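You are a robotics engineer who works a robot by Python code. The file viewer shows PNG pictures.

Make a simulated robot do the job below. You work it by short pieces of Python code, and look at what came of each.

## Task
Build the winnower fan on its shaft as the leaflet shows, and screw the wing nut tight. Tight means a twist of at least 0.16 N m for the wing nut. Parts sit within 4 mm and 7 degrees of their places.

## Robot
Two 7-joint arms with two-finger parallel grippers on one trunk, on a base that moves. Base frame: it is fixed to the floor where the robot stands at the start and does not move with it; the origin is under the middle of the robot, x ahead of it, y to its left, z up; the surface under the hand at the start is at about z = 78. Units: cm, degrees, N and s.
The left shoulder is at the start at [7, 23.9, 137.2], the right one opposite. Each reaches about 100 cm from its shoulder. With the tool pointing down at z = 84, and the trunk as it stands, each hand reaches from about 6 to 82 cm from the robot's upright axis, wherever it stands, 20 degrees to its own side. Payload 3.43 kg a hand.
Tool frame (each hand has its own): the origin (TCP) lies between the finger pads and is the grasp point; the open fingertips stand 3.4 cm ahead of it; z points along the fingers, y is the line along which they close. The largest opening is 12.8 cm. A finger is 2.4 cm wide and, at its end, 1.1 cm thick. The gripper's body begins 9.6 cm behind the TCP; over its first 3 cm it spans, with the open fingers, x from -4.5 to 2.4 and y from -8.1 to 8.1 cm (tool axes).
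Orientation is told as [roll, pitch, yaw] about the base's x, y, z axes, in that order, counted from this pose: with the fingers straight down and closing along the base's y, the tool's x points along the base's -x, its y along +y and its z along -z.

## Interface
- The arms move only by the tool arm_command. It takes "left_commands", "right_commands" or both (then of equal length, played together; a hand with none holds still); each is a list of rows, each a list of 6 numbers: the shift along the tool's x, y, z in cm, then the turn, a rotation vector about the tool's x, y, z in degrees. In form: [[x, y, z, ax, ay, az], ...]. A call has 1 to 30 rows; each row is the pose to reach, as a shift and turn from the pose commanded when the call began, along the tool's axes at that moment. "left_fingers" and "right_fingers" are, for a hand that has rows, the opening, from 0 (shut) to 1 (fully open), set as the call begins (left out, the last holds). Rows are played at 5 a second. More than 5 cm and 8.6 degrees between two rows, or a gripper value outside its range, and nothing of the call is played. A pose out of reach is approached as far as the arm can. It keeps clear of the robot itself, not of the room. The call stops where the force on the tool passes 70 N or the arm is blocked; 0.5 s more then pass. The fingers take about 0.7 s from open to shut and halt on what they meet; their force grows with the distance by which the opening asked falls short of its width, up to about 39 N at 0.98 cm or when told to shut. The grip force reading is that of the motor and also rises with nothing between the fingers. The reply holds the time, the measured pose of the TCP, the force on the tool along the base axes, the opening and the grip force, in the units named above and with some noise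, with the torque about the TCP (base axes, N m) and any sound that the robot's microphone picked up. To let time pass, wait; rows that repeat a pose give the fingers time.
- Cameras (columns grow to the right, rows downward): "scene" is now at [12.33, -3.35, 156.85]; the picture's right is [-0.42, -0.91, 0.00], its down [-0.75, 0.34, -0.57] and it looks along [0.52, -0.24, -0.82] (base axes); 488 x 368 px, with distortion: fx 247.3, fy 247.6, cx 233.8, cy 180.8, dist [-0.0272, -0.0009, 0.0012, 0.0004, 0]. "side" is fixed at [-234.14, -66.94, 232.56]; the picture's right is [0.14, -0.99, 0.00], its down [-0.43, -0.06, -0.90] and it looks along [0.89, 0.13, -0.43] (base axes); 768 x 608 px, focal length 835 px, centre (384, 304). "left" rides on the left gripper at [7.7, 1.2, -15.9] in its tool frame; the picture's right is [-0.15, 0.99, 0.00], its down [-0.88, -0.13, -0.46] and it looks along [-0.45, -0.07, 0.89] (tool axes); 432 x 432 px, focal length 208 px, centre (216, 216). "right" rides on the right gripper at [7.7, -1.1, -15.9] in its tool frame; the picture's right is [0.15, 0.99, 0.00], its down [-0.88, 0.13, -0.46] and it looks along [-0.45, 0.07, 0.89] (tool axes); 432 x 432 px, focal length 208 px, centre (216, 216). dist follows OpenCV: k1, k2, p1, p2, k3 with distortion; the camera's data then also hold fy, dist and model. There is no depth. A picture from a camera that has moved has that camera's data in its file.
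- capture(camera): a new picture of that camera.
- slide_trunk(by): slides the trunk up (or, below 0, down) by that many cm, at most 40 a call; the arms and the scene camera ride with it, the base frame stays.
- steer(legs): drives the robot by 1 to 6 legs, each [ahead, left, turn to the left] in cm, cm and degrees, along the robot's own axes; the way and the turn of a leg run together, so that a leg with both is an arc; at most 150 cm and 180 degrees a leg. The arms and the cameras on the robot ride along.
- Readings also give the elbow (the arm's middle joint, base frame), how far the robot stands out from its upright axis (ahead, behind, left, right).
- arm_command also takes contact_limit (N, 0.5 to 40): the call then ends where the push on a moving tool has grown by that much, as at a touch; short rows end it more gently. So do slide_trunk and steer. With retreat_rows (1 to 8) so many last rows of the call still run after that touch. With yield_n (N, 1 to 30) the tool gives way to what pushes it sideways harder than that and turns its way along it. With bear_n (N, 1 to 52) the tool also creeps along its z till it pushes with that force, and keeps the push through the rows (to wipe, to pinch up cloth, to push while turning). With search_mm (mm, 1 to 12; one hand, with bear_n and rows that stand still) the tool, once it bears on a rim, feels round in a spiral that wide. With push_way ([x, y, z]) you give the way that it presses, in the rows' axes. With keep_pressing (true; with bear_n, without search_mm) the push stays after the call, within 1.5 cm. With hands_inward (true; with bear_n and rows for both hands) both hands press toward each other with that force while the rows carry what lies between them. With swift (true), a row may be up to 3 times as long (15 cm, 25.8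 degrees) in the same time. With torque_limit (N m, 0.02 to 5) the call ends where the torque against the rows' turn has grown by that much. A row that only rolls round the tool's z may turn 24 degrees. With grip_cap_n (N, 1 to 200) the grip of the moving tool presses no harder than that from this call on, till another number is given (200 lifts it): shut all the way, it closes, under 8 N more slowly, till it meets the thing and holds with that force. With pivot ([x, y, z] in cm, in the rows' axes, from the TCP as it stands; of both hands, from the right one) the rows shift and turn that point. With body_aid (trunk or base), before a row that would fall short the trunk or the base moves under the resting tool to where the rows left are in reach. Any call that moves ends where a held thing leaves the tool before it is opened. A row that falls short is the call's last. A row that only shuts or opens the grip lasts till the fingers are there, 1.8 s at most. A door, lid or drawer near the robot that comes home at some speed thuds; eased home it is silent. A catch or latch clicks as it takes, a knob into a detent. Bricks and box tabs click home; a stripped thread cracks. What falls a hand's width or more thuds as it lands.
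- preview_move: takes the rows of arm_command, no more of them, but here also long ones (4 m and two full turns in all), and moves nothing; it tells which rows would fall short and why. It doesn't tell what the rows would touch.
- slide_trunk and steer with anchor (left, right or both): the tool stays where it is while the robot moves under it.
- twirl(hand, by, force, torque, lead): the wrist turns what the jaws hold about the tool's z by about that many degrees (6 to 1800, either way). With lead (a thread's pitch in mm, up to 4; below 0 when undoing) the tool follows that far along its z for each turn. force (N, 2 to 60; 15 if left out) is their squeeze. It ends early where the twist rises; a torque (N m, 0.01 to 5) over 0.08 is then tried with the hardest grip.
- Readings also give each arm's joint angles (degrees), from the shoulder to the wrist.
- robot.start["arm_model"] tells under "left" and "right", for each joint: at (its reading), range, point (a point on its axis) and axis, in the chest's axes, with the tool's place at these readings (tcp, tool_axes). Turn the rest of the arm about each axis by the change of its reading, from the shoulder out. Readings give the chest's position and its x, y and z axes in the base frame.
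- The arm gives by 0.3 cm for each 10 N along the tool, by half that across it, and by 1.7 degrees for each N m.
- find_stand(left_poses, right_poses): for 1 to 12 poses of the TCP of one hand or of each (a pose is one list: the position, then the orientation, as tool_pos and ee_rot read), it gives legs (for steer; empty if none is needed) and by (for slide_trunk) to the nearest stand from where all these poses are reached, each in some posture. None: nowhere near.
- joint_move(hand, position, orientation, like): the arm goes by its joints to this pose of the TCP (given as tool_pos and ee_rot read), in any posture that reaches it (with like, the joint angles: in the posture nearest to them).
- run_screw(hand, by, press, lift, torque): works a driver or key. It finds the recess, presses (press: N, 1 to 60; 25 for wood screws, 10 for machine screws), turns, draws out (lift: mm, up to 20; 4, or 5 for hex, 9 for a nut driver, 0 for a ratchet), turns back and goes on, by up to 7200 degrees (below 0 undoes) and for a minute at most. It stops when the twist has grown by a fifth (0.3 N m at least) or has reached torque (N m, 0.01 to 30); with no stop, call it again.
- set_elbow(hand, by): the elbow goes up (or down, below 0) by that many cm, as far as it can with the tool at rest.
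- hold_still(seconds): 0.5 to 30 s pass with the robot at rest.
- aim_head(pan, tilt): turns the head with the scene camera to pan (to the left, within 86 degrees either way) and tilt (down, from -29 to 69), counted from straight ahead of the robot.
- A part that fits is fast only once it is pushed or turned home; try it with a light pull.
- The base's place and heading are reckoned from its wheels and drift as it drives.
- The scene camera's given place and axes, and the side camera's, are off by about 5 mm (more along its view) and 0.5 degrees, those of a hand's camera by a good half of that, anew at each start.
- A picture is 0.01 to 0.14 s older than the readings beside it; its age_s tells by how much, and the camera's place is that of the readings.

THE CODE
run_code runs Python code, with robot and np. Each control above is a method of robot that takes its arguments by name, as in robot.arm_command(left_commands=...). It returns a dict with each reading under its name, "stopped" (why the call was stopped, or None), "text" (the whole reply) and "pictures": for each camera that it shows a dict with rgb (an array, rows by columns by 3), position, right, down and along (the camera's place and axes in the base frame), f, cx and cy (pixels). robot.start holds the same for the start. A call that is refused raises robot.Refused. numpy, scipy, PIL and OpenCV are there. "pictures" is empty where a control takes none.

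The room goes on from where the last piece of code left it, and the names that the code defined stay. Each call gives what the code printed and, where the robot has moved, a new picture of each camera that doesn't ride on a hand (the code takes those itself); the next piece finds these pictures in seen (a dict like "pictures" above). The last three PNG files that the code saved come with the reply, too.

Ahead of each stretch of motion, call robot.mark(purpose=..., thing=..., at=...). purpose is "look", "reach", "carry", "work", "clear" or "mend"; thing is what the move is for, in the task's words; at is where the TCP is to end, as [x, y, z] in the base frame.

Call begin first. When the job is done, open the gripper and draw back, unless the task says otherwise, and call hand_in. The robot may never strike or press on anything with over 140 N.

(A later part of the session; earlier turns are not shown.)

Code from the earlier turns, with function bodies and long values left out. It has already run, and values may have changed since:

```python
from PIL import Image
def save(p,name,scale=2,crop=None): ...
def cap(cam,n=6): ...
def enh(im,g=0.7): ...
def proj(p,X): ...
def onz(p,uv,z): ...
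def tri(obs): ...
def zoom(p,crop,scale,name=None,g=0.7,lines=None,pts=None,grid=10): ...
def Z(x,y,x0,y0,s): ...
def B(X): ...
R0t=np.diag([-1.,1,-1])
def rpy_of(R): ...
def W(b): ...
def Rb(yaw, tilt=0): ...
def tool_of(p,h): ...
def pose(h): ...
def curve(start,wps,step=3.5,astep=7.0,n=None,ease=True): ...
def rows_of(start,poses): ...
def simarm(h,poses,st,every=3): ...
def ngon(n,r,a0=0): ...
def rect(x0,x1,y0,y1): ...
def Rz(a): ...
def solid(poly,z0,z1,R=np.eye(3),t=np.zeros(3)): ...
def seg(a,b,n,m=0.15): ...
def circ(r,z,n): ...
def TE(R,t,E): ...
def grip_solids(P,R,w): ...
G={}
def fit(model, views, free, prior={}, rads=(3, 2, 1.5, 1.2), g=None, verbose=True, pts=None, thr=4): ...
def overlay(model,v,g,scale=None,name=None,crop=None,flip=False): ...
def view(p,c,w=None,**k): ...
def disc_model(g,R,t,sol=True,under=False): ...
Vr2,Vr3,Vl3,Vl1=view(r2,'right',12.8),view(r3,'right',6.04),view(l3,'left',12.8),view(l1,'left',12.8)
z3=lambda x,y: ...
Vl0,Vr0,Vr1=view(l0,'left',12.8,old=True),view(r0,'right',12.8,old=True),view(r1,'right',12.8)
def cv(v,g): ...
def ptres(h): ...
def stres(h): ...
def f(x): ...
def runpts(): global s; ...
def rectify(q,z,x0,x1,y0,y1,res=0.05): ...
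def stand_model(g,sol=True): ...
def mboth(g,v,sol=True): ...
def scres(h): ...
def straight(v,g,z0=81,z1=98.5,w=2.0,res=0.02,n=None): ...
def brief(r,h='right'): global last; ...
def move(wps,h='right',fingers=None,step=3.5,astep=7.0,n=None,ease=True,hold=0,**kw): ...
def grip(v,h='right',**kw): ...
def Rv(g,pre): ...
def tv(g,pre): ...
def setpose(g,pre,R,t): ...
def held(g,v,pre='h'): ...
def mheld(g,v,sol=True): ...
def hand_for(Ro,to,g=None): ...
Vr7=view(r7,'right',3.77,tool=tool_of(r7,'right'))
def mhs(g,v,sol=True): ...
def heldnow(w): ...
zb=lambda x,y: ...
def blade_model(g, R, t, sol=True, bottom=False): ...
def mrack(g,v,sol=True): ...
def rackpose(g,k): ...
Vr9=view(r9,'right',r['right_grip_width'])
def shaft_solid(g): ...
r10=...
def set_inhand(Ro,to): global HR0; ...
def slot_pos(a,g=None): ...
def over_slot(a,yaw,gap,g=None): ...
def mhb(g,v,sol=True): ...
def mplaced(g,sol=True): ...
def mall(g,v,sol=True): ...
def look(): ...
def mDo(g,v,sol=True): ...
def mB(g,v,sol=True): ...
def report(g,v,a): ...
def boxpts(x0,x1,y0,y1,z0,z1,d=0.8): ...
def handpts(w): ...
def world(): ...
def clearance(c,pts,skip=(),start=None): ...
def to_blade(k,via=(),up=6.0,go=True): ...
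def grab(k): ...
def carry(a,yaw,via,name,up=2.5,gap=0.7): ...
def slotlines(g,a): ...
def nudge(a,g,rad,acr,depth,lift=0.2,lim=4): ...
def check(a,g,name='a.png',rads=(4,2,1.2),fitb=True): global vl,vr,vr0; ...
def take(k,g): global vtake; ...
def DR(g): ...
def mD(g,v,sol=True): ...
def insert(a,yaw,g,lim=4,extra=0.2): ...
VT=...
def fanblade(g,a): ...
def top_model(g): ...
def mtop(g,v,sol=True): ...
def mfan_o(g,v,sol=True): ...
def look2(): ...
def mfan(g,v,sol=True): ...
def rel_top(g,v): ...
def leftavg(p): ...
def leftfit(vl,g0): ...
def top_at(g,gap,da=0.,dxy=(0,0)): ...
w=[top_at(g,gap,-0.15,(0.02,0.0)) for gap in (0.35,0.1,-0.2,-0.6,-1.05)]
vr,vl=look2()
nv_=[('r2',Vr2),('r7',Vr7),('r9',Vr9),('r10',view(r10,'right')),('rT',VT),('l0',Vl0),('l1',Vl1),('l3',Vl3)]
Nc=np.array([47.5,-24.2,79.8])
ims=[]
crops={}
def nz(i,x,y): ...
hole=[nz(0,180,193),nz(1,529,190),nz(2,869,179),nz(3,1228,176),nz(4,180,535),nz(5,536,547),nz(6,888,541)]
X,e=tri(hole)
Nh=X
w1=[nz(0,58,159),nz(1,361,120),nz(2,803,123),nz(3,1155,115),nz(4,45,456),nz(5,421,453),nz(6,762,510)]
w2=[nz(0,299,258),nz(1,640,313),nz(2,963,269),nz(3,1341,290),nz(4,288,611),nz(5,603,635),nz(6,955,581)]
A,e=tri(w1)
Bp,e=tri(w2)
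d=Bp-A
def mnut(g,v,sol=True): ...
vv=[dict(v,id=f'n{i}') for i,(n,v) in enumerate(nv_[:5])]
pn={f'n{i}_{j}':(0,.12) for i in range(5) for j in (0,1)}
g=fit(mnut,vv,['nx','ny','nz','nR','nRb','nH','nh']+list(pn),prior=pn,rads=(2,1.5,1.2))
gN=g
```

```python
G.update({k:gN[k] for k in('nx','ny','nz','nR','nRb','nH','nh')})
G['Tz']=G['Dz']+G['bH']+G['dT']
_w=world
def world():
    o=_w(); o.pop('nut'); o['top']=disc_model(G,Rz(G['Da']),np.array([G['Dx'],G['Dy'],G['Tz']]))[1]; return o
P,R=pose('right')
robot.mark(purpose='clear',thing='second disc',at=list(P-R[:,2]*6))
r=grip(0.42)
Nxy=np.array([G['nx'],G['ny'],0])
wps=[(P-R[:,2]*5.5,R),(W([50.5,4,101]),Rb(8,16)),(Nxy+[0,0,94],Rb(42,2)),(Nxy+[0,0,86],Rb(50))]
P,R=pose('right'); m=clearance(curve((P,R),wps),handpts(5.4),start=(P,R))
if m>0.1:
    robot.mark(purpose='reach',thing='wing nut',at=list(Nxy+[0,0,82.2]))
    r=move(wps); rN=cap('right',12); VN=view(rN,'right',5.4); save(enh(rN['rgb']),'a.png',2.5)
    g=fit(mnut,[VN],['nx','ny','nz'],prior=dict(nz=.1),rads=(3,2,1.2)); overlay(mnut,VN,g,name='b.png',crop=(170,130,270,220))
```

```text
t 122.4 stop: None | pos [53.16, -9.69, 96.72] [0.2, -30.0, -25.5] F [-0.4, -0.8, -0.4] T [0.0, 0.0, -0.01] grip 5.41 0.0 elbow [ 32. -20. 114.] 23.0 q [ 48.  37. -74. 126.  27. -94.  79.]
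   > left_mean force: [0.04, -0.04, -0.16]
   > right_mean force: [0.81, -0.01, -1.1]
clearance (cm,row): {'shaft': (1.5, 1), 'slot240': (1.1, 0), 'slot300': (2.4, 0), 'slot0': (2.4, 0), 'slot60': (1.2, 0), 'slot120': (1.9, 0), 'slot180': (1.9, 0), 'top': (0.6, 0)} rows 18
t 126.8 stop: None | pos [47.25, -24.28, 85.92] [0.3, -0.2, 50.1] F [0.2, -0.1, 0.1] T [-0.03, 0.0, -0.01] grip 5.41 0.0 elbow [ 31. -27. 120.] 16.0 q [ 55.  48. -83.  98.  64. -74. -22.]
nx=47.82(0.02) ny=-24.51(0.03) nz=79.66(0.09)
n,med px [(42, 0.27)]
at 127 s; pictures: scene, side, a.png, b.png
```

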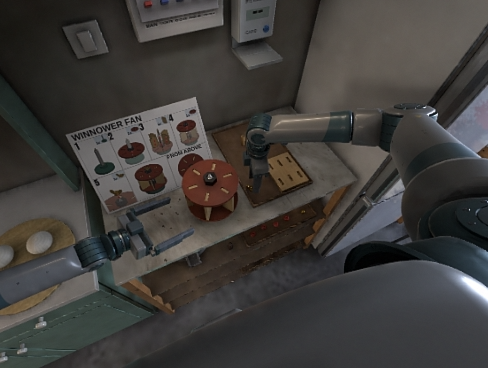

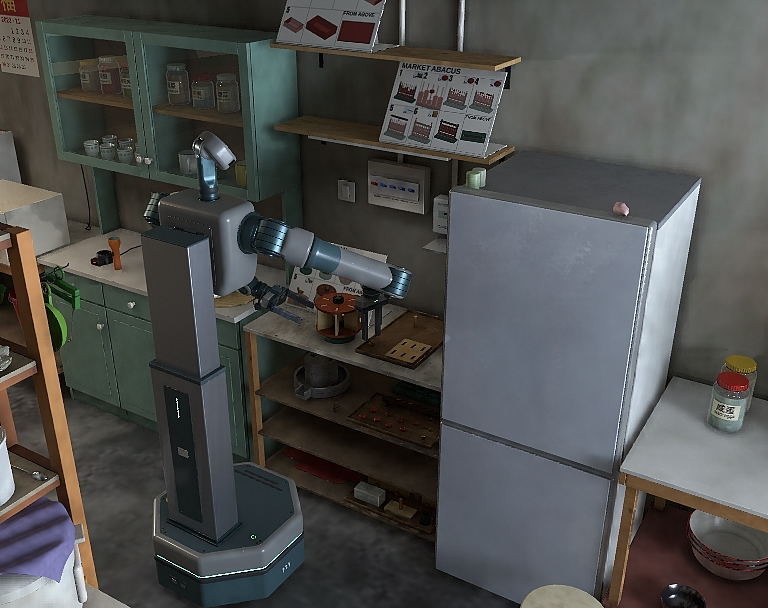

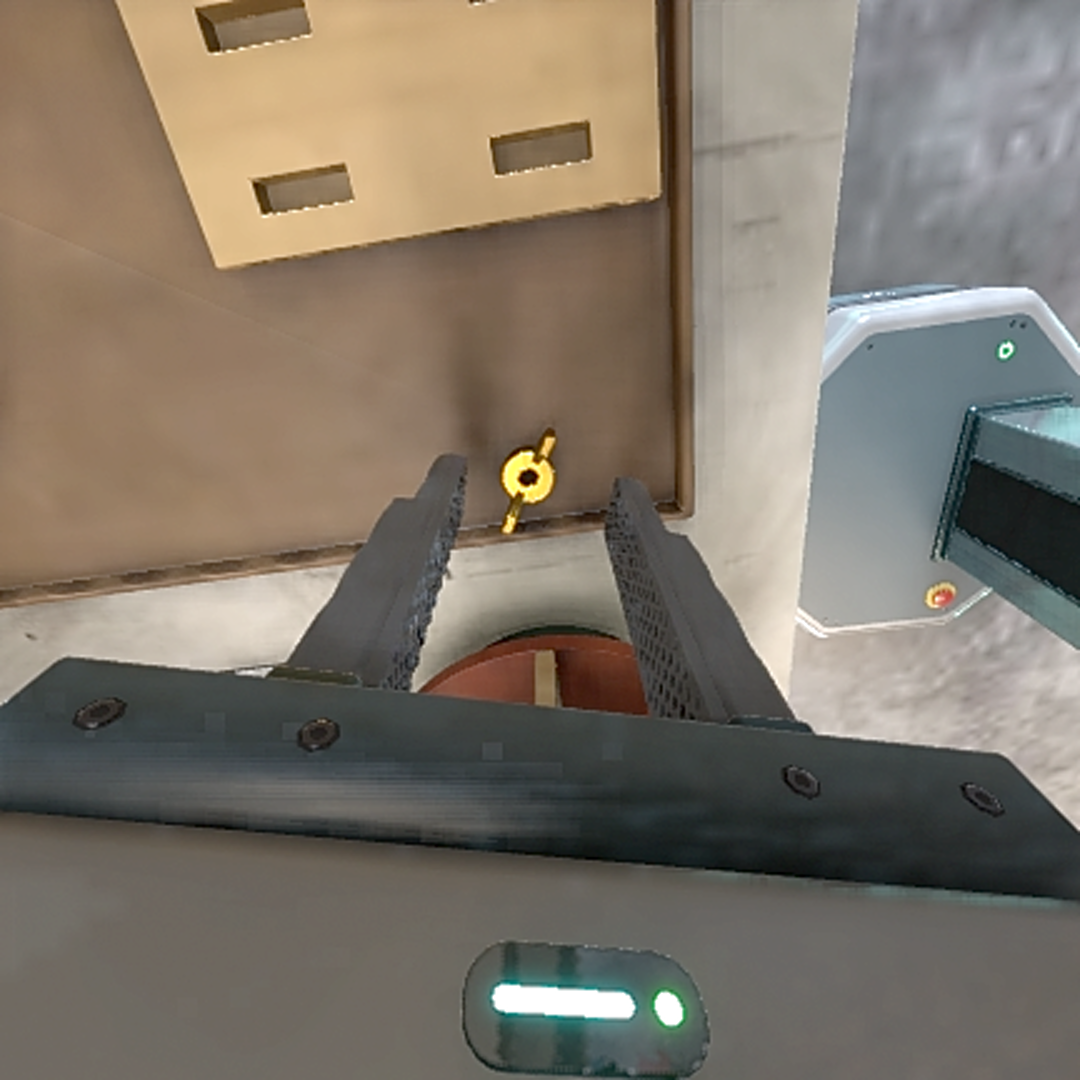

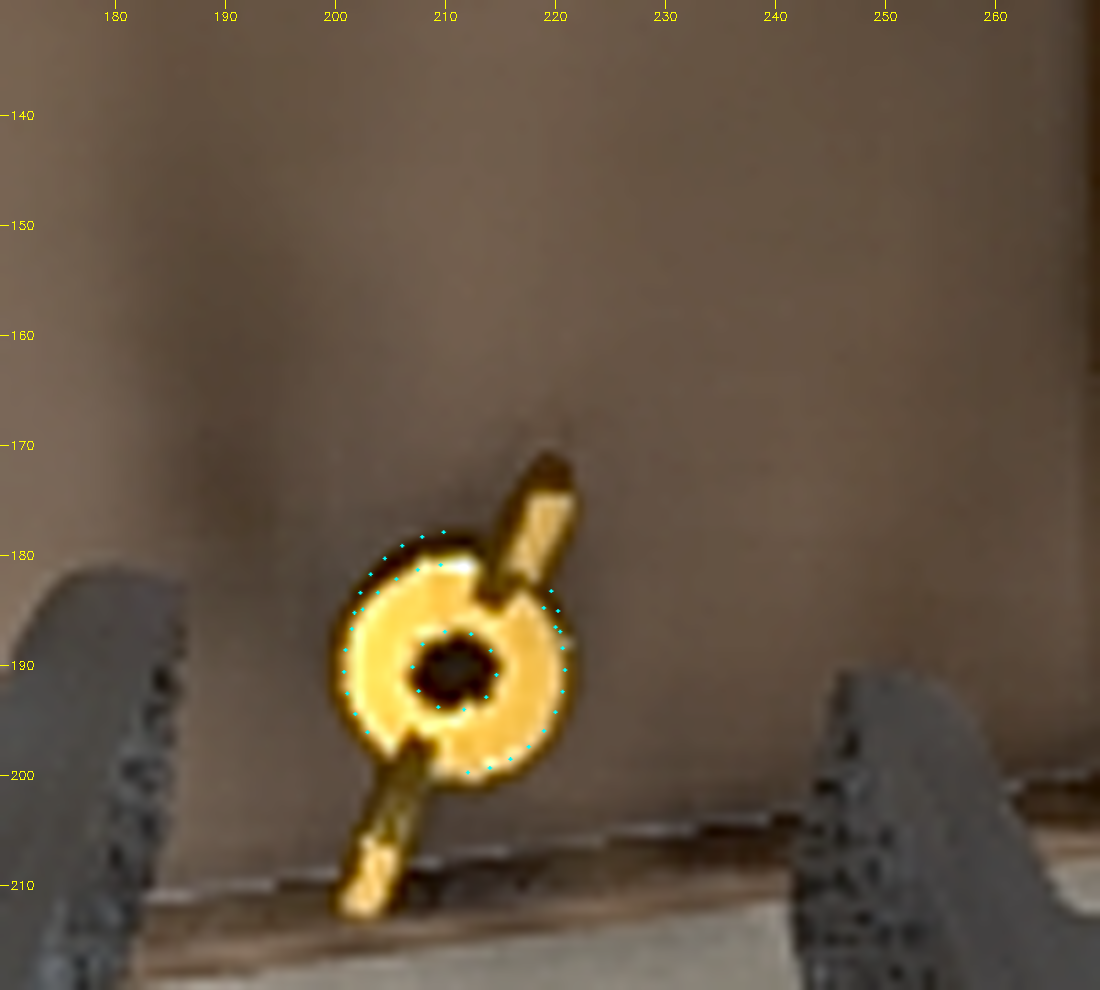

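```python
q=cv(VN,G); Nn=np.array([g['nx'],g['ny'],g['nz']])
for uv in [(300,876),(760,818)]: print('rim foot v',B(onz(q,Z(*uv,170,130,11),g['nz']-1.1))[1]-B(Nn)[1])
AX=np.array([0.2,0.0,0])   # the wrist's true axis in my tool frame
Rn=Rb(50); Pn=Nn+[0,0,2.7]-Rn@AX
print(Pn-pose('right')[0])
r=move([(Pn+[0,0,2.0],Rn),(Pn,Rn)],fingers=0.25,step=1.2,contact_limit=4)
rN2=cap('right',12); VN2=view(rN2,'right',3.2,tool=tool_of(rN2,'right'))
g=fit(mnut,[VN2],['nx','ny','nz'],g=g,prior=dict(nz=.1),rads=(3,2,1.2)); overlay(mnut,VN2,g,name='b.png',crop=(175,150,260,230))
P,R=VN2['tool']; print('nut in tool',R.T@(np.array([g['nx'],g['ny'],g['nz']])-P),rpy_of(R))
```

```text
rim foot v 2.4810826715409595
rim foot v 2.4351760962362086
[ 0.49 -0.   -3.48]
t 128.8 stop: None | pos [47.85, -24.28, 82.36] [0.2, -0.2, 50.3] F [-0.2, 0.3, 0.1] T [-0.01, 0.03, 0.03] grip 3.16 0.1 elbow [ 31. -25. 118.] 18.0 q [ 53.  46. -84.  93.  63. -71. -24.]
nx=47.68(0.02) ny=-24.53(0.03) nz=79.71(0.08)
n,med px [(41, 0.21)]
nut in tool [0.29 0.03 2.67] [ 0.16 -0.22 50.16]
at 129 s; pictures: scene, side, b.png
```

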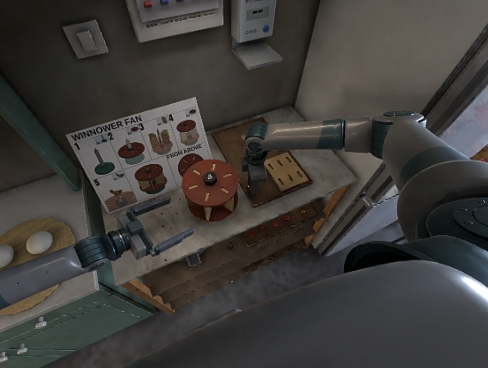

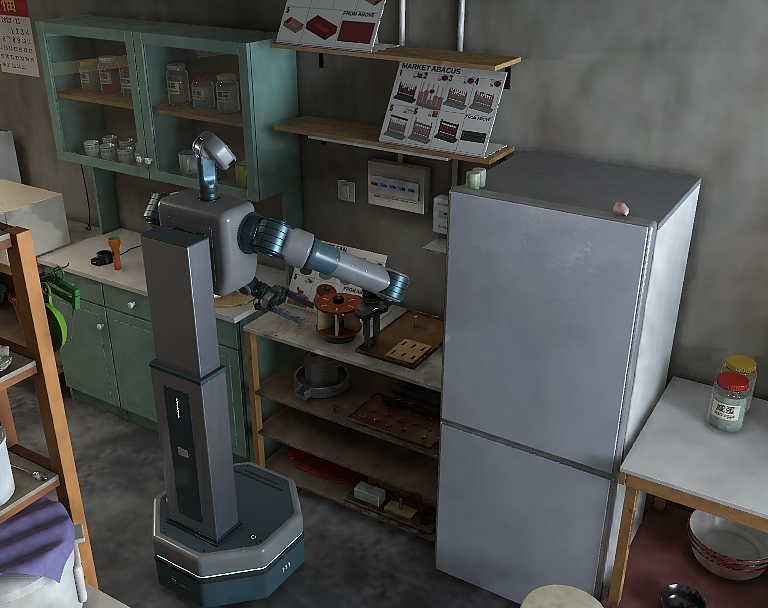

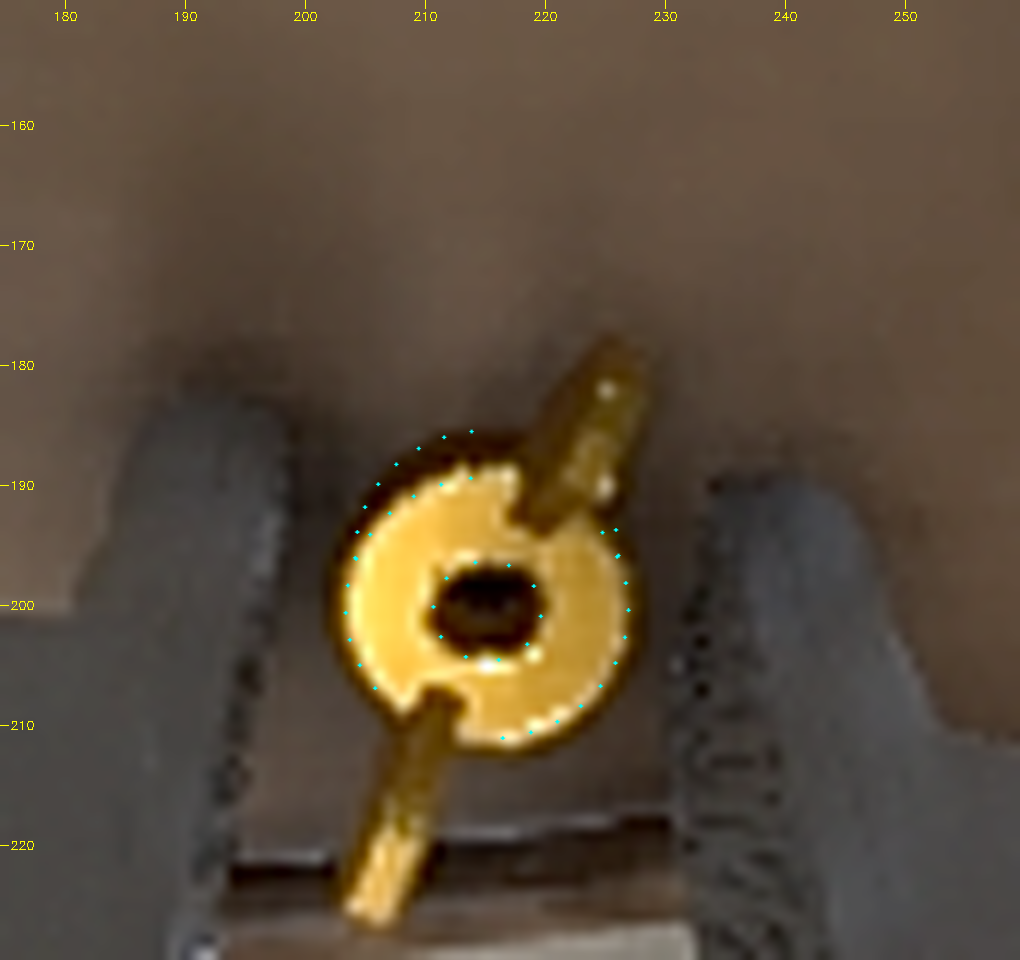

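```python
r=grip(0.0)
def mnh(g,v,sol=True):
    P,R=v['tool']; t=P+R@np.array([g['Nx'],g['Ny'],g['Nz']]); Ro=R@R0t.T@Rz(g['Na'])
    a=np.radians(np.r_[np.arange(25,156,10),np.arange(205,336,10)])
    def c_(r,z): return np.stack([r*np.cos(a),r*np.sin(a),z+0*a,-np.sin(a),np.cos(a),0*a],1)
    E=np.vstack([c_(g['nR'],0),c_(g['nRb'],-g['nH']),circ(g['nh'],0,12)])
    S=[solid(ngon(24,g['nRb']),-g['nH'],0,Ro,t),solid(rect(.7,2.4,-.25,.25),-.3,1.2,Ro,t),solid(rect(-2.4,-.7,-.25,.25),-.3,1.2,Ro,t)] if sol else []
    return TE(Ro,t,E),S
G.update(Nx=0.29,Ny=0.02,Nz=2.67,Na=-15.)
p=cap('right',10); v=view(p,'right',2.35,tool=tool_of(p,'right'))
g=fit(mnh,[v],['Nx','Ny','Nz'],prior=dict(Nz=.05),rads=(2,1.2)); G.update({k:g[k] for k in('Nx','Ny','Nz')})
P,R=pose('right'); Sxy=np.array([54.62,-10.32,0])
def nut_at(xy,zb,yaw,g=None):
    g=g or G; R=Rb(yaw); return np.array([xy[0],xy[1],zb+g['nH']])-R@np.array([g['Nx'],g['Ny'],g['Nz']]),R
Sapp=Sxy+Rz(195)@np.array([-0.205,-0.165,0])
wps=[(P+[0,0,6],R),(P+[0,0,14.5],Rb(85)),(W([53.6,5,101.5]),Rb(140)),(nut_at(Sapp,97.6,185)),nut_at(Sapp,96.7,195)]
c=curve((P,R),wps,astep=8.4); NP=boxpts(-2.4,2.4,-.3,.3,1.5,3.8,.5)
m=clearance(c,np.vstack([handpts(2.1),NP]),start=(P,R)); simarm('right',c,last,every=5)
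print(robot.preview_move(right_commands=rows_of((P,R),c))['text'])
overlay(mnh,v,g,name='b.png',crop=(175,150,260,230));
```

```text
t 129.3 stop: None | pos [47.87, -24.26, 82.33] [0.4, 0.2, 50.2] F [0.1, -0.7, 0.1] T [0.0, 0.01, 0.01] grip 1.95 38.7 elbow [ 31. -25. 118.] 17.0 q [ 53.  46. -84.  93.  63. -72. -24.]
   > left_mean force: [0.23, -0.25, -0.12]
   > right_mean force: [-0.33, 0.12, -0.26]
Nx=0.26(0.02) Ny=0.01(0.01) Nz=2.66(0.05)
n,med px [(46, 0.28)]
clearance (cm,row): {'slot240': (1.4, 0), 'top': (1.4, 0), 'shaft': (0.7, 22)} rows 23
right 0 [ 54.  46. -83.  94.  64. -73. -24.] 0.0 tcp [54. -3. 84.] elbow [ 31. -25. 119.] wrist [ 54.  -3. 108.] 18.0
right 5 [ 64.  51. -83. 105.  71. -82. -47.] 0.0 tcp [54. -3. 95.] elbow [ 32. -28. 125.] wrist [ 54.  -3. 119.] 15.0
right 10 [ 70.  50. -84. 108.  75. -85. -79.] 0.0 tcp [ 54.   0. 100.] elbow [ 34. -27. 127.] wrist [ 54.   0. 124.] 16.0
right 15 [  74.   42.  -87.  109.   76.  -86. -107.] 0.0 tcp [ 54.   7. 101.] elbow [ 38. -23. 128.] wrist [ 54.   7. 125.] 20.0
right 20 [  76.   35.  -90.  107.   76.  -86. -138.] 0.0 tcp [ 54.  13. 101.] elbow [ 41. -18. 128.] wrist [ 54.  13. 125.] 25.0
right 22 [  76.   35.  -91.  107.   76.  -84. -146.] 0.0 tcp [ 54.  13. 100.] elbow [ 41. -18. 128.] wrist [ 54.  13. 124.] 25.0
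every row is in reach
at 129 s; pictures: scene, side, b.png
```

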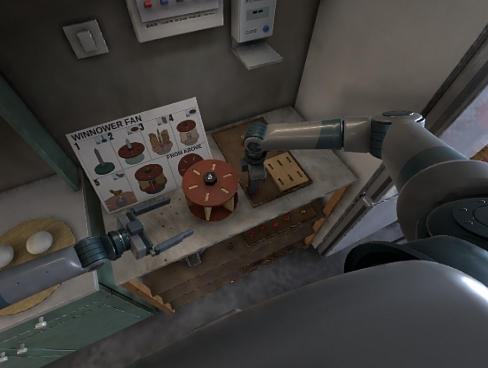

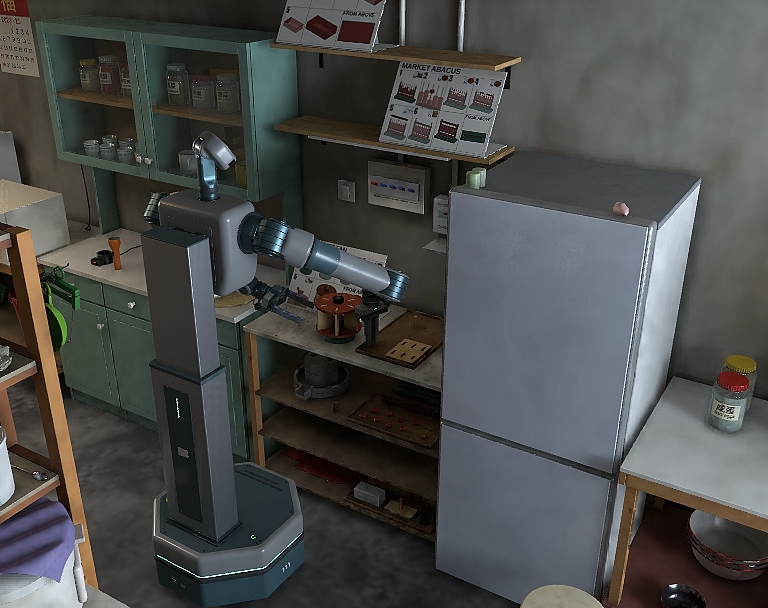

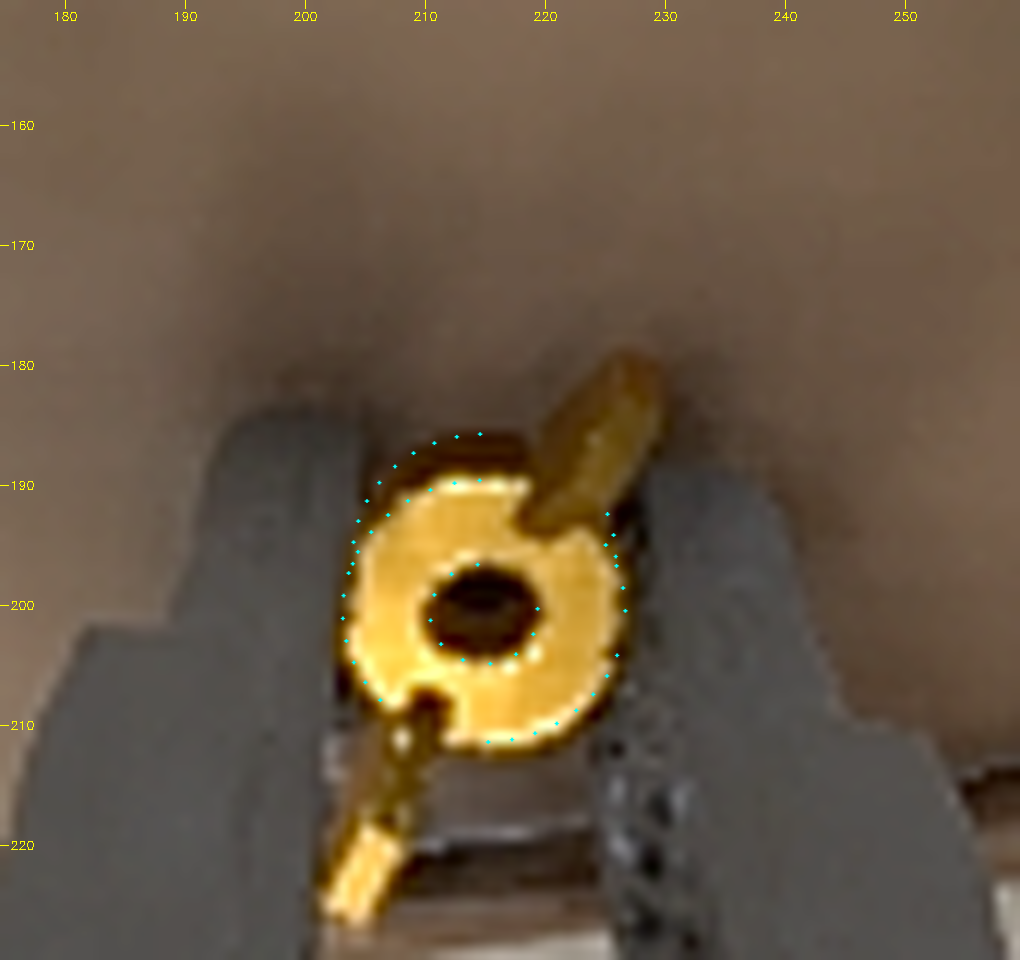

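```python
G['Na']=-21.
robot.mark(purpose='carry',thing='wing nut',at=list(wps[-1][0]-[0,0,0.7]))
r=brief(robot.arm_command(right_commands=rows_of((P,R),c)))
G.update(Tx=Sapp[0],Ty=Sapp[1],Ta=G['Da'])
def mTop(g,v,sol=True):
    E,S=disc_model(g,Rz(g['Ta']),np.array([g['Tx'],g['Ty'],g['Tz']]),sol,under=True)
    E=np.vstack([E[:96],E[108:240]])
    if sol:
        P,R=v['tool']; t=P+R@np.array([g['Nx'],g['Ny'],g['Nz']]); Ro=R@R0t.T@Rz(g['Na'])
        S=S+[solid(ngon(24,1.2),-1.2,0.1,Ro,t),solid(rect(-2.5,2.5,-.35,.35),-.5,1.3,Ro,t)]
    return E,S
def nutlook(g,w=2.1,rads=(4,2.5,1.2),name='a.png',fitnut=True):
    global vr
    p=cap('right',12); vr=view(p,'right',w,tool=tool_of(p,'right'))
    if fitnut: g=fit(mnh,[dict(vr,occ=grip_solids(*vr['tool'],w+0.25))],['Nx','Ny'],g=g,rads=(2,1.2))
    g=fit(mTop,[vr],['Tx','Ty','Tz','Ta'],g=g,rads=rads)
    P,R=vr['tool']; t=P+R@np.array([g['Nx'],g['Ny'],g['Nz']+g['nH']]); d=t-np.array([g['Tx'],g['Ty'],g['Tz']+g['hH']])
    print('nut base rel. hub top',d,'tool',rpy_of(R))
    both=lambda g,v,sol=True:(np.vstack([mnh(g,v)[0],mTop(g,v)[0]]),mnh(g,v)[1]+mTop(g,v)[1][:2])
    a=overlay(both,vr,g,crop=(125,110,305,275),scale=4); b=zoom(vr['p'],(190,170,240,225),12,g=0.55)
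    Image.fromarray(np.hstack([a,b])).save(name); return g
g=nutlook(G)
pl=cap('left',10); Image.fromarray(np.ascontiguousarray(zoom(pl,(195,230,275,275),14,g=0.55)[::-1,::-1])).save('c.png')
```

```text
t 134.6 stop: None | pos [54.44, -10.05, 100.65] [-0.1, 0.2, -165.3] F [-0.2, 0.0, -0.3] T [0.0, -0.03, 0.0] grip 1.95 38.5 elbow [ 41. -18. 128.] 24.0 q [  76.   35.  -91.  108.   76.  -85. -145.]
Nx=0.28(0.01) Ny=-0.01(0.01)
n,med px [(49, 0.28)]
Tx=54.67(0.01) Ty=-10.16(0.01) Tz=92.81(0.01) Ta=4.11(0.07)
n,med px [(112, 0.15)]
nut base rel. hub top [-0.11  0.29  1.81] tool [  -0.08    0.07 -165.33]
at 135 s; pictures: scene, side, a.png, c.png
```

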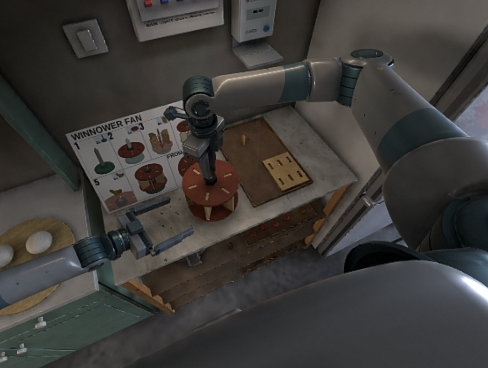

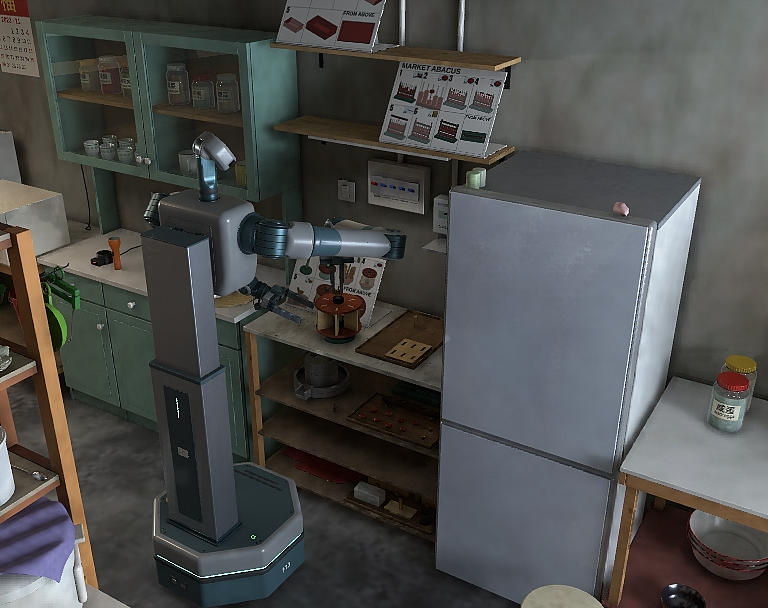

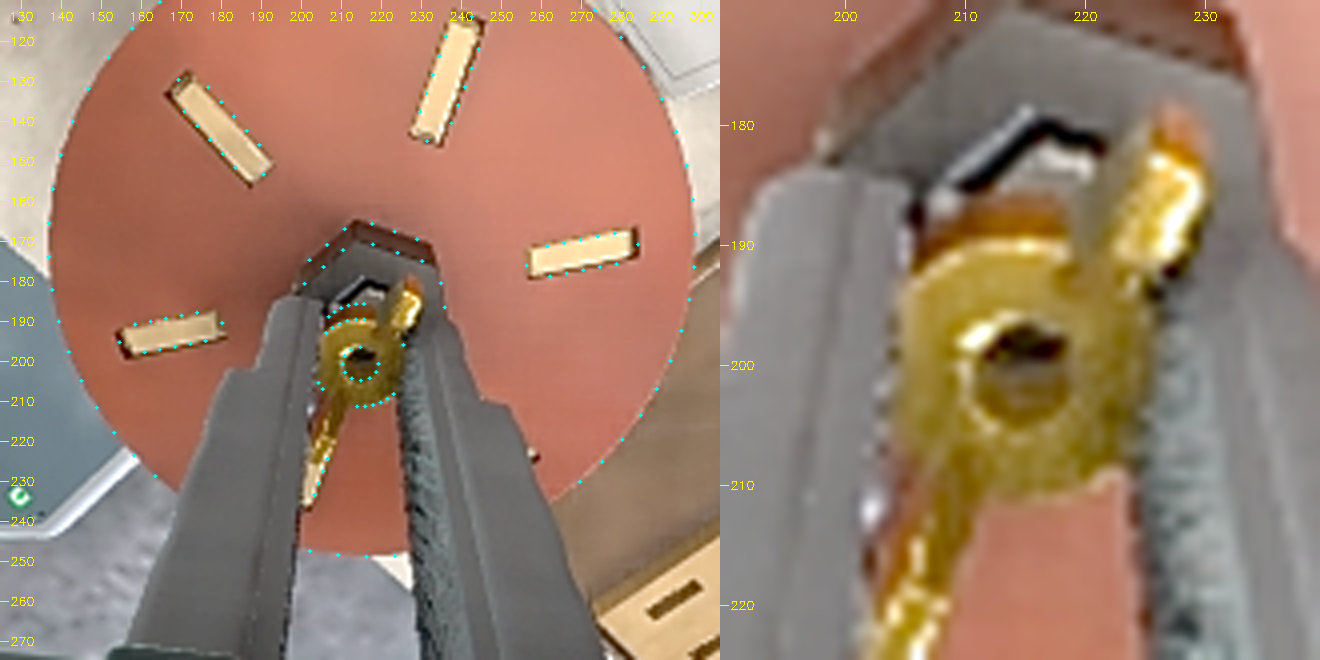

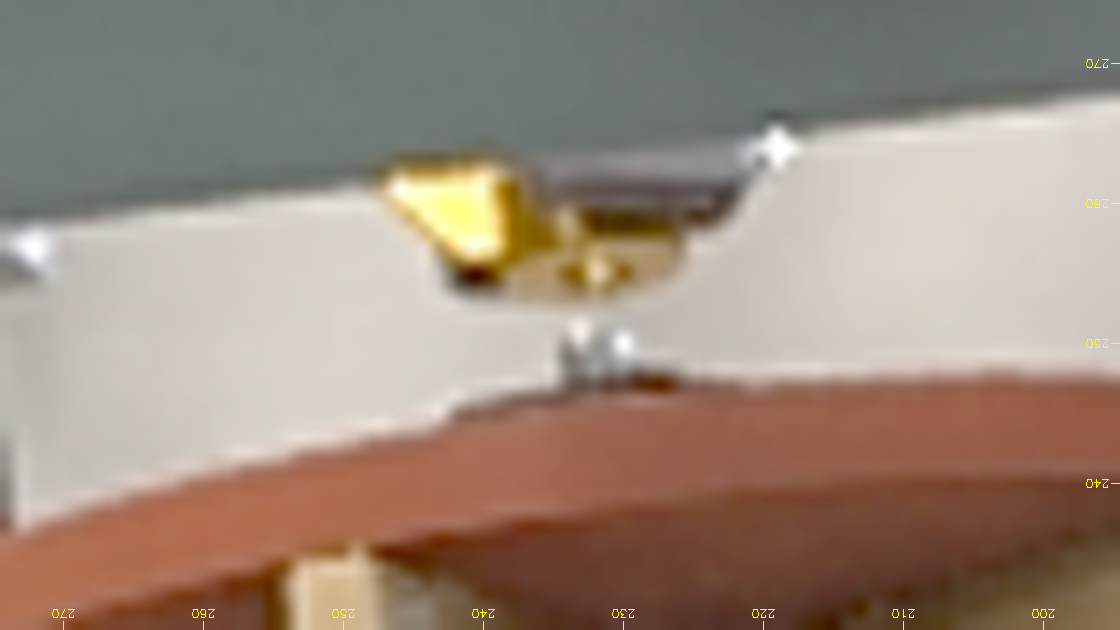

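```python
G.update({k:g[k] for k in('Tx','Ty','Tz','Ta')}); G.update(Nx=0.27,Ny=0.0); g.update(Nx=0.27,Ny=0.0)
P,R=pose('right'); d=np.array([0.08,-0.29,0])
w=[(P+d+[0,0,-z],R) for z in (0.1,0.3,0.55,0.8,1.05,1.3)]
r=brief(robot.arm_command(right_commands=rows_of((P,R),w),contact_limit=3))
g=nutlook(g,fitnut=False)
def leftzoom(name='c.png'):
    pl=cap('left',10); Image.fromarray(np.ascontiguousarray(zoom(pl,(195,230,275,275),14,g=0.55)[::-1,::-1])).save(name); return pl
leftzoom();
```

```text
t 136.6 stop: stopped in row 6 (right hand): the force on the tool changed by as much as was asked; the commanded pose now lies on the row's line, as far along as the tool got | pos [54.47, -10.35, 99.31] [0.0, 0.2, -165.4] F [1.6, 0.3, -0.6] T [-0.04, -0.03, -0.04] grip 1.91 38.9 elbow [ 41. -18. 128.] 24.0 q [  75.   35.  -91.  107.   75.  -84. -145.]
   > stopped in row 6 (right hand): the force on the tool changed by as much as was asked; the commanded pose now lies on the row's line, as far along as the tool got
Tx=54.75(0.01) Ty=-10.17(0.01) Tz=92.71(0.01) Ta=4.02(0.07)
n,med px [(109, 0.14)]
nut base rel. hub top [ 0.05 -0.04  0.67] tool [  -0.25    0.14 -165.5 ]
at 137 s; pictures: scene, side, a.png, c.png
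```

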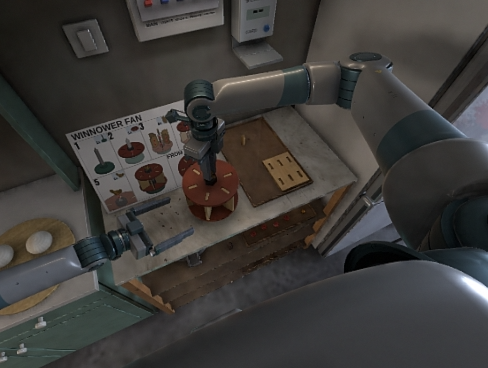

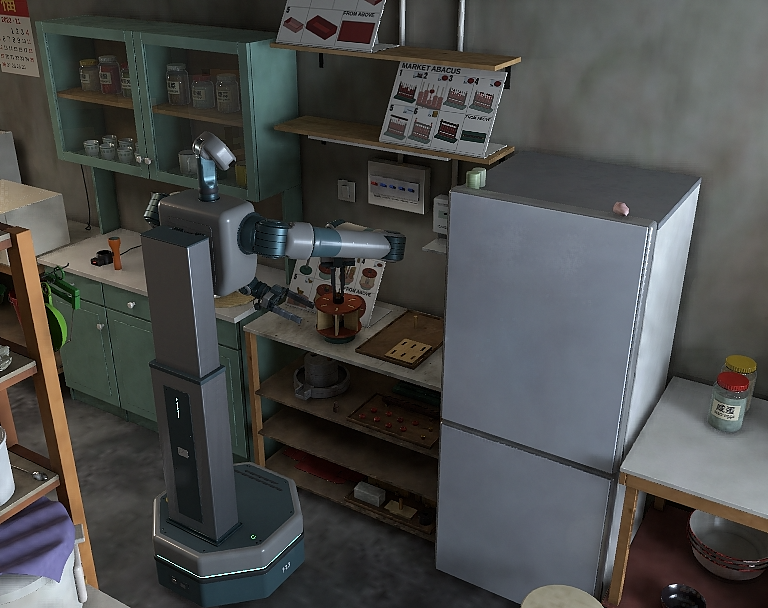

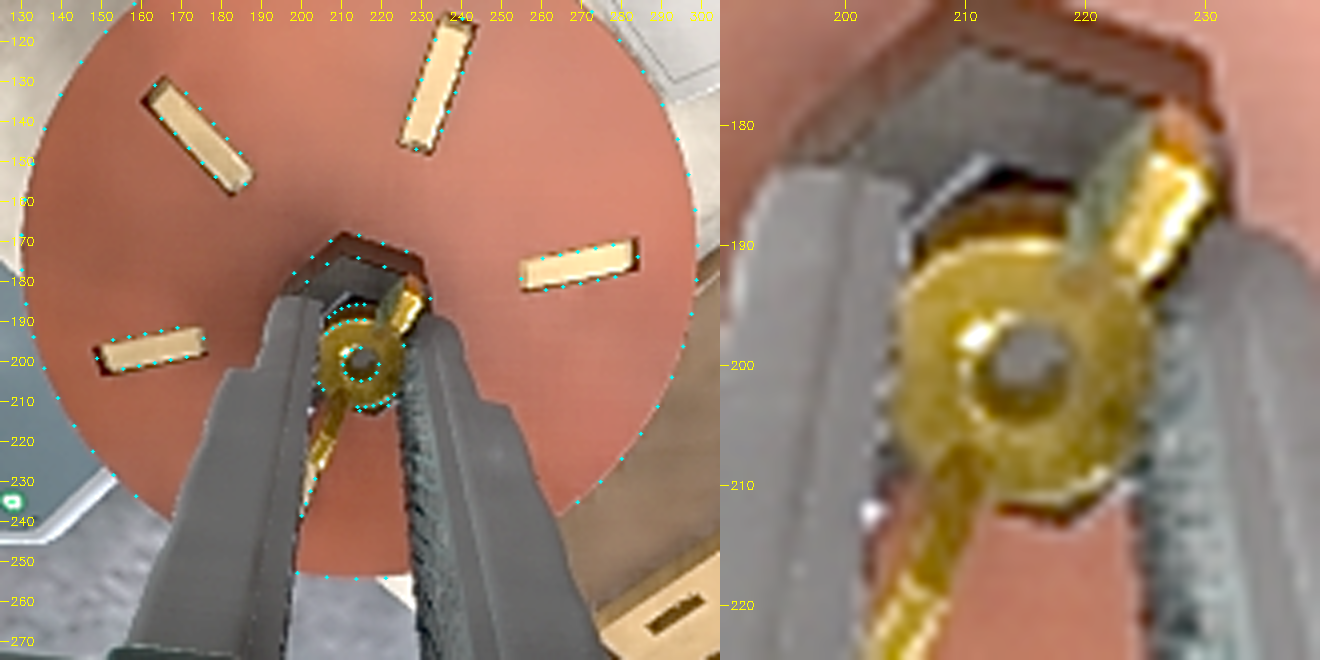

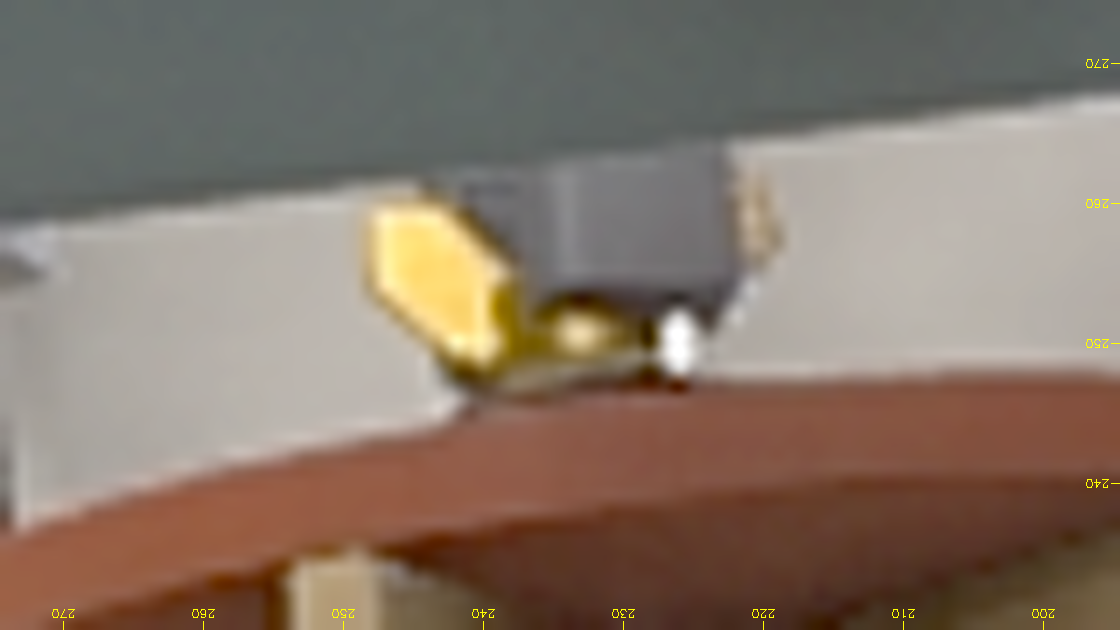

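```python
robot.mark(purpose='work',thing='wing nut',at=list(pose('right')[0]-[0,0,0.65]))
def rollrows(total,step=20,dz=0.):
    n=int(np.ceil(abs(total)/step)); a=np.linspace(0,total,n+1)[1:]
    return [[0,0,float(dz*x/total),0,0,float(x)] for x in a]
r=brief(robot.arm_command(right_commands=rollrows(305),bear_n=3,torque_limit=0.15))
print([l for l in r['text'].split('\n') if 'allow' in l])
g=nutlook(g,rads=(5,3,1.5,1.2)); leftzoom();
```

```text
t 140.9 stop: None | pos [54.45, -10.36, 99.23] [0.5, 0.1, -110.3] F [3.1, -0.5, 2.6] T [-0.02, 0.02, 0.02] grip 1.91 39.0 elbow [ 35. -13. 111.] 30.0 q [  45.   25.  -48.  108.   53. -115.  145.]
["right joints allow a turn about the tool's z of: [20.0, -330.0]"]
Nx=0.25(0.01) Ny=-0.03(0.01)
n,med px [(45, 0.23)]
Tx=54.57(0.01) Ty=-10.10(0.01) Tz=92.77(0.01) Ta=3.94(0.07)
n,med px [(114, 0.18)]
nut base rel. hub top [ 0.02 -0.    0.59] tool [   0.44    0.09 -110.35]
at 141 s; pictures: scene, side, a.png, c.png
```

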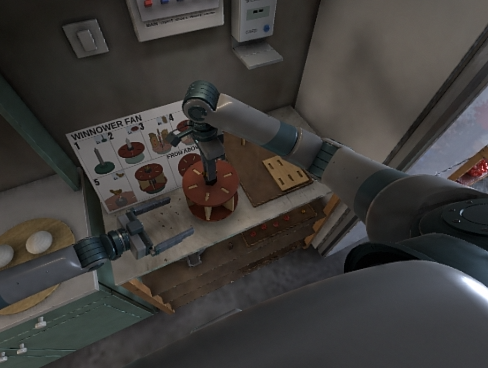

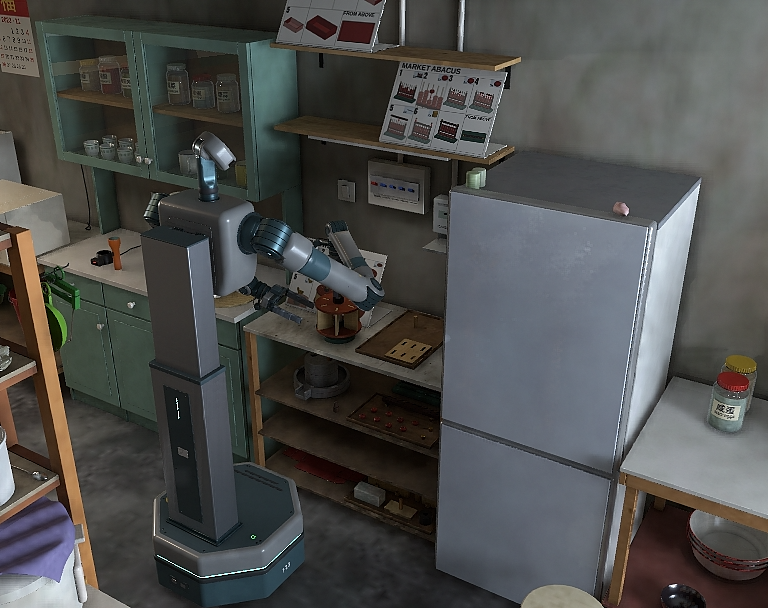

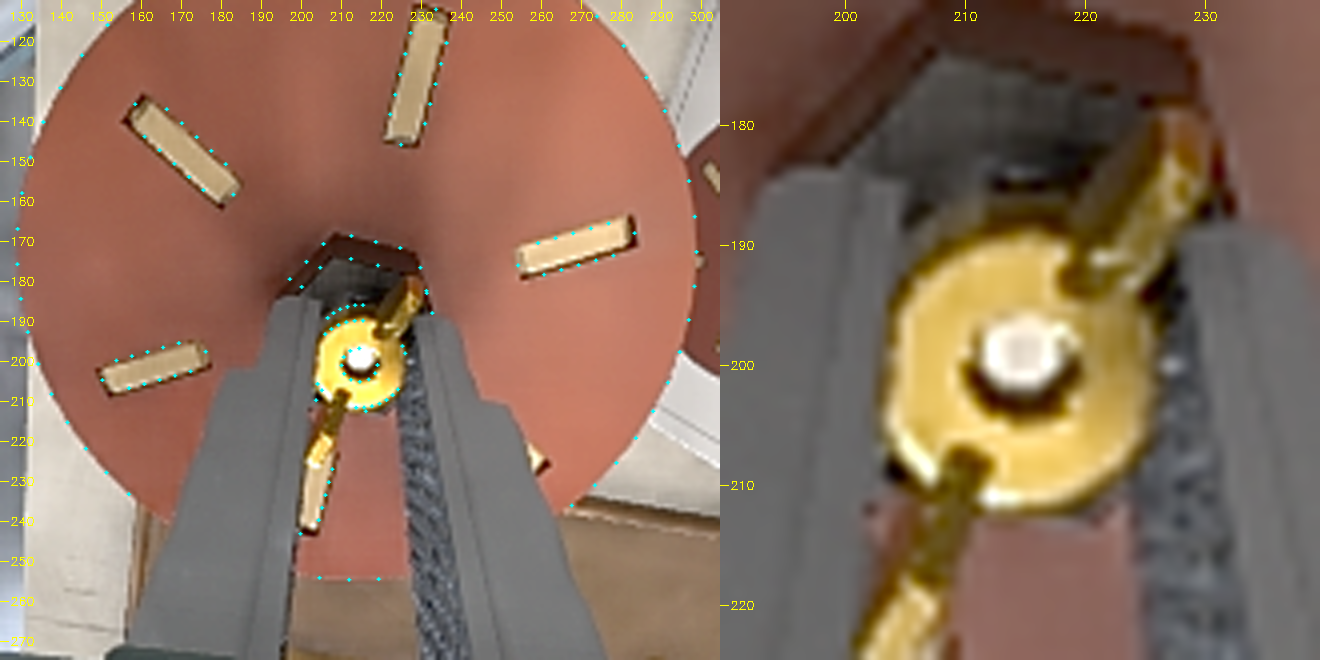

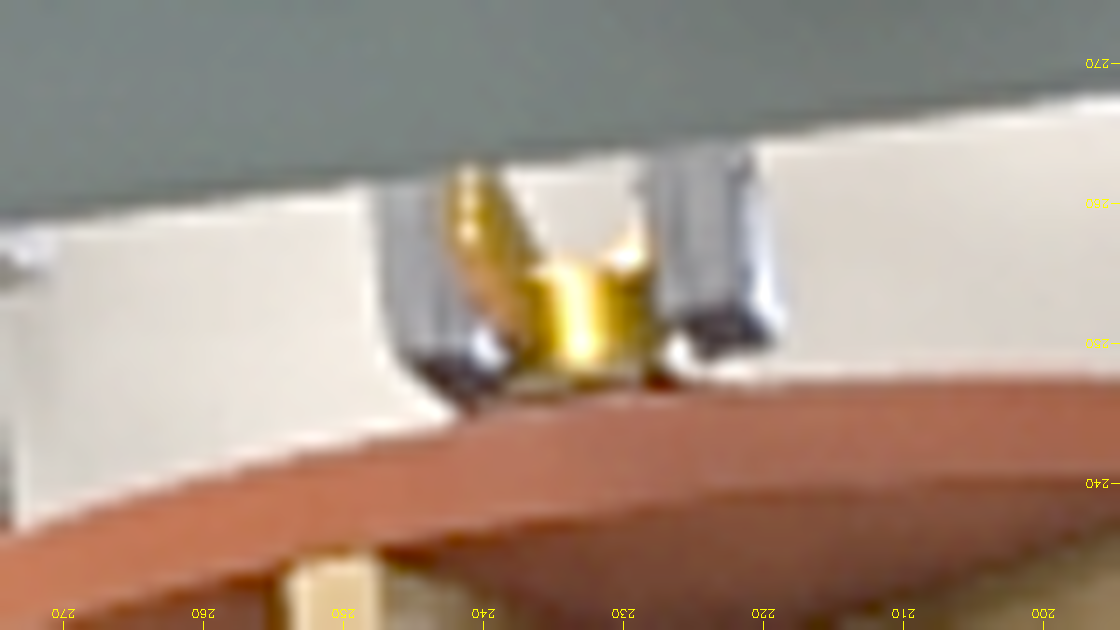

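```python
def back(a):
    r=brief(robot.arm_command(right_commands=[[0]*6]+rollrows(-a,22.5),right_fingers=0.45))
    G['Na']=(G['Na']-a+90)%180-90
    return r
def nutfree(g,name='a.png'):
    global vr
    p=cap('right',10); vr=view(p,'right',5.8,tool=tool_of(p,'right')); g=dict(g,Na=G['Na'])
    P,R=vr['tool']; e=Rz(rpy_of(R)[2])@np.array([-0.205,-0.165,0]); g['Tx'],g['Ty']=(Sxy+e)[:2]
    g=fit(mTop,[vr],['Tx','Ty','Tz','Ta'],g=g,rads=(5,3,1.5,1.2),verbose=False)
    t=R.T@(np.array([g['Tx'],g['Ty'],g['Tz']+g['hH']])-P); print('hub top in tool',t,'fan angle',round(g['Ta'],2))
    g=fit(mnh,[vr],['Nx','Ny','Nz'],g=g,prior=dict(Nz=.1),rads=(2.5,1.5,1.2),verbose=False); print('nut in tool',np.round([g['Nx'],g['Ny'],g['Nz']],2))
    both=lambda g,v,sol=True:(np.vstack([mnh(g,v)[0],mTop(g,v)[0]]),mnh(g,v)[1]+mTop(g,v)[1][:2])
    a=overlay(both,vr,g,crop=(125,110,305,275),scale=4); b=zoom(vr['p'],(190,170,240,225),12,g=0.55)
    Image.fromarray(np.hstack([a,b])).save(name); return g,t
r=back(315); print([l for l in r['text'].split('\n') if 'allow' in l])
g,t=nutfree(g); leftzoom();
```

```text
t 145.7 stop: None | pos [54.4, -10.28, 99.29] [-0.1, 0.3, -155.0] F [-0.6, 0.5, -0.6] T [-0.02, 0.02, -0.01] grip 5.75 0.0 elbow [ 41. -18. 130.] 25.0 q [  79.   35.  -97.  108.   77.  -80. -155.]
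["right joints allow a turn about the tool's z of: [340.0, -20.0]"]
hub top in tool [0.28 0.01 4.25] fan angle 5.4
nut in tool [0.38 0.04 2.39]
at 146 s; pictures: scene, side, a.png, c.png
```

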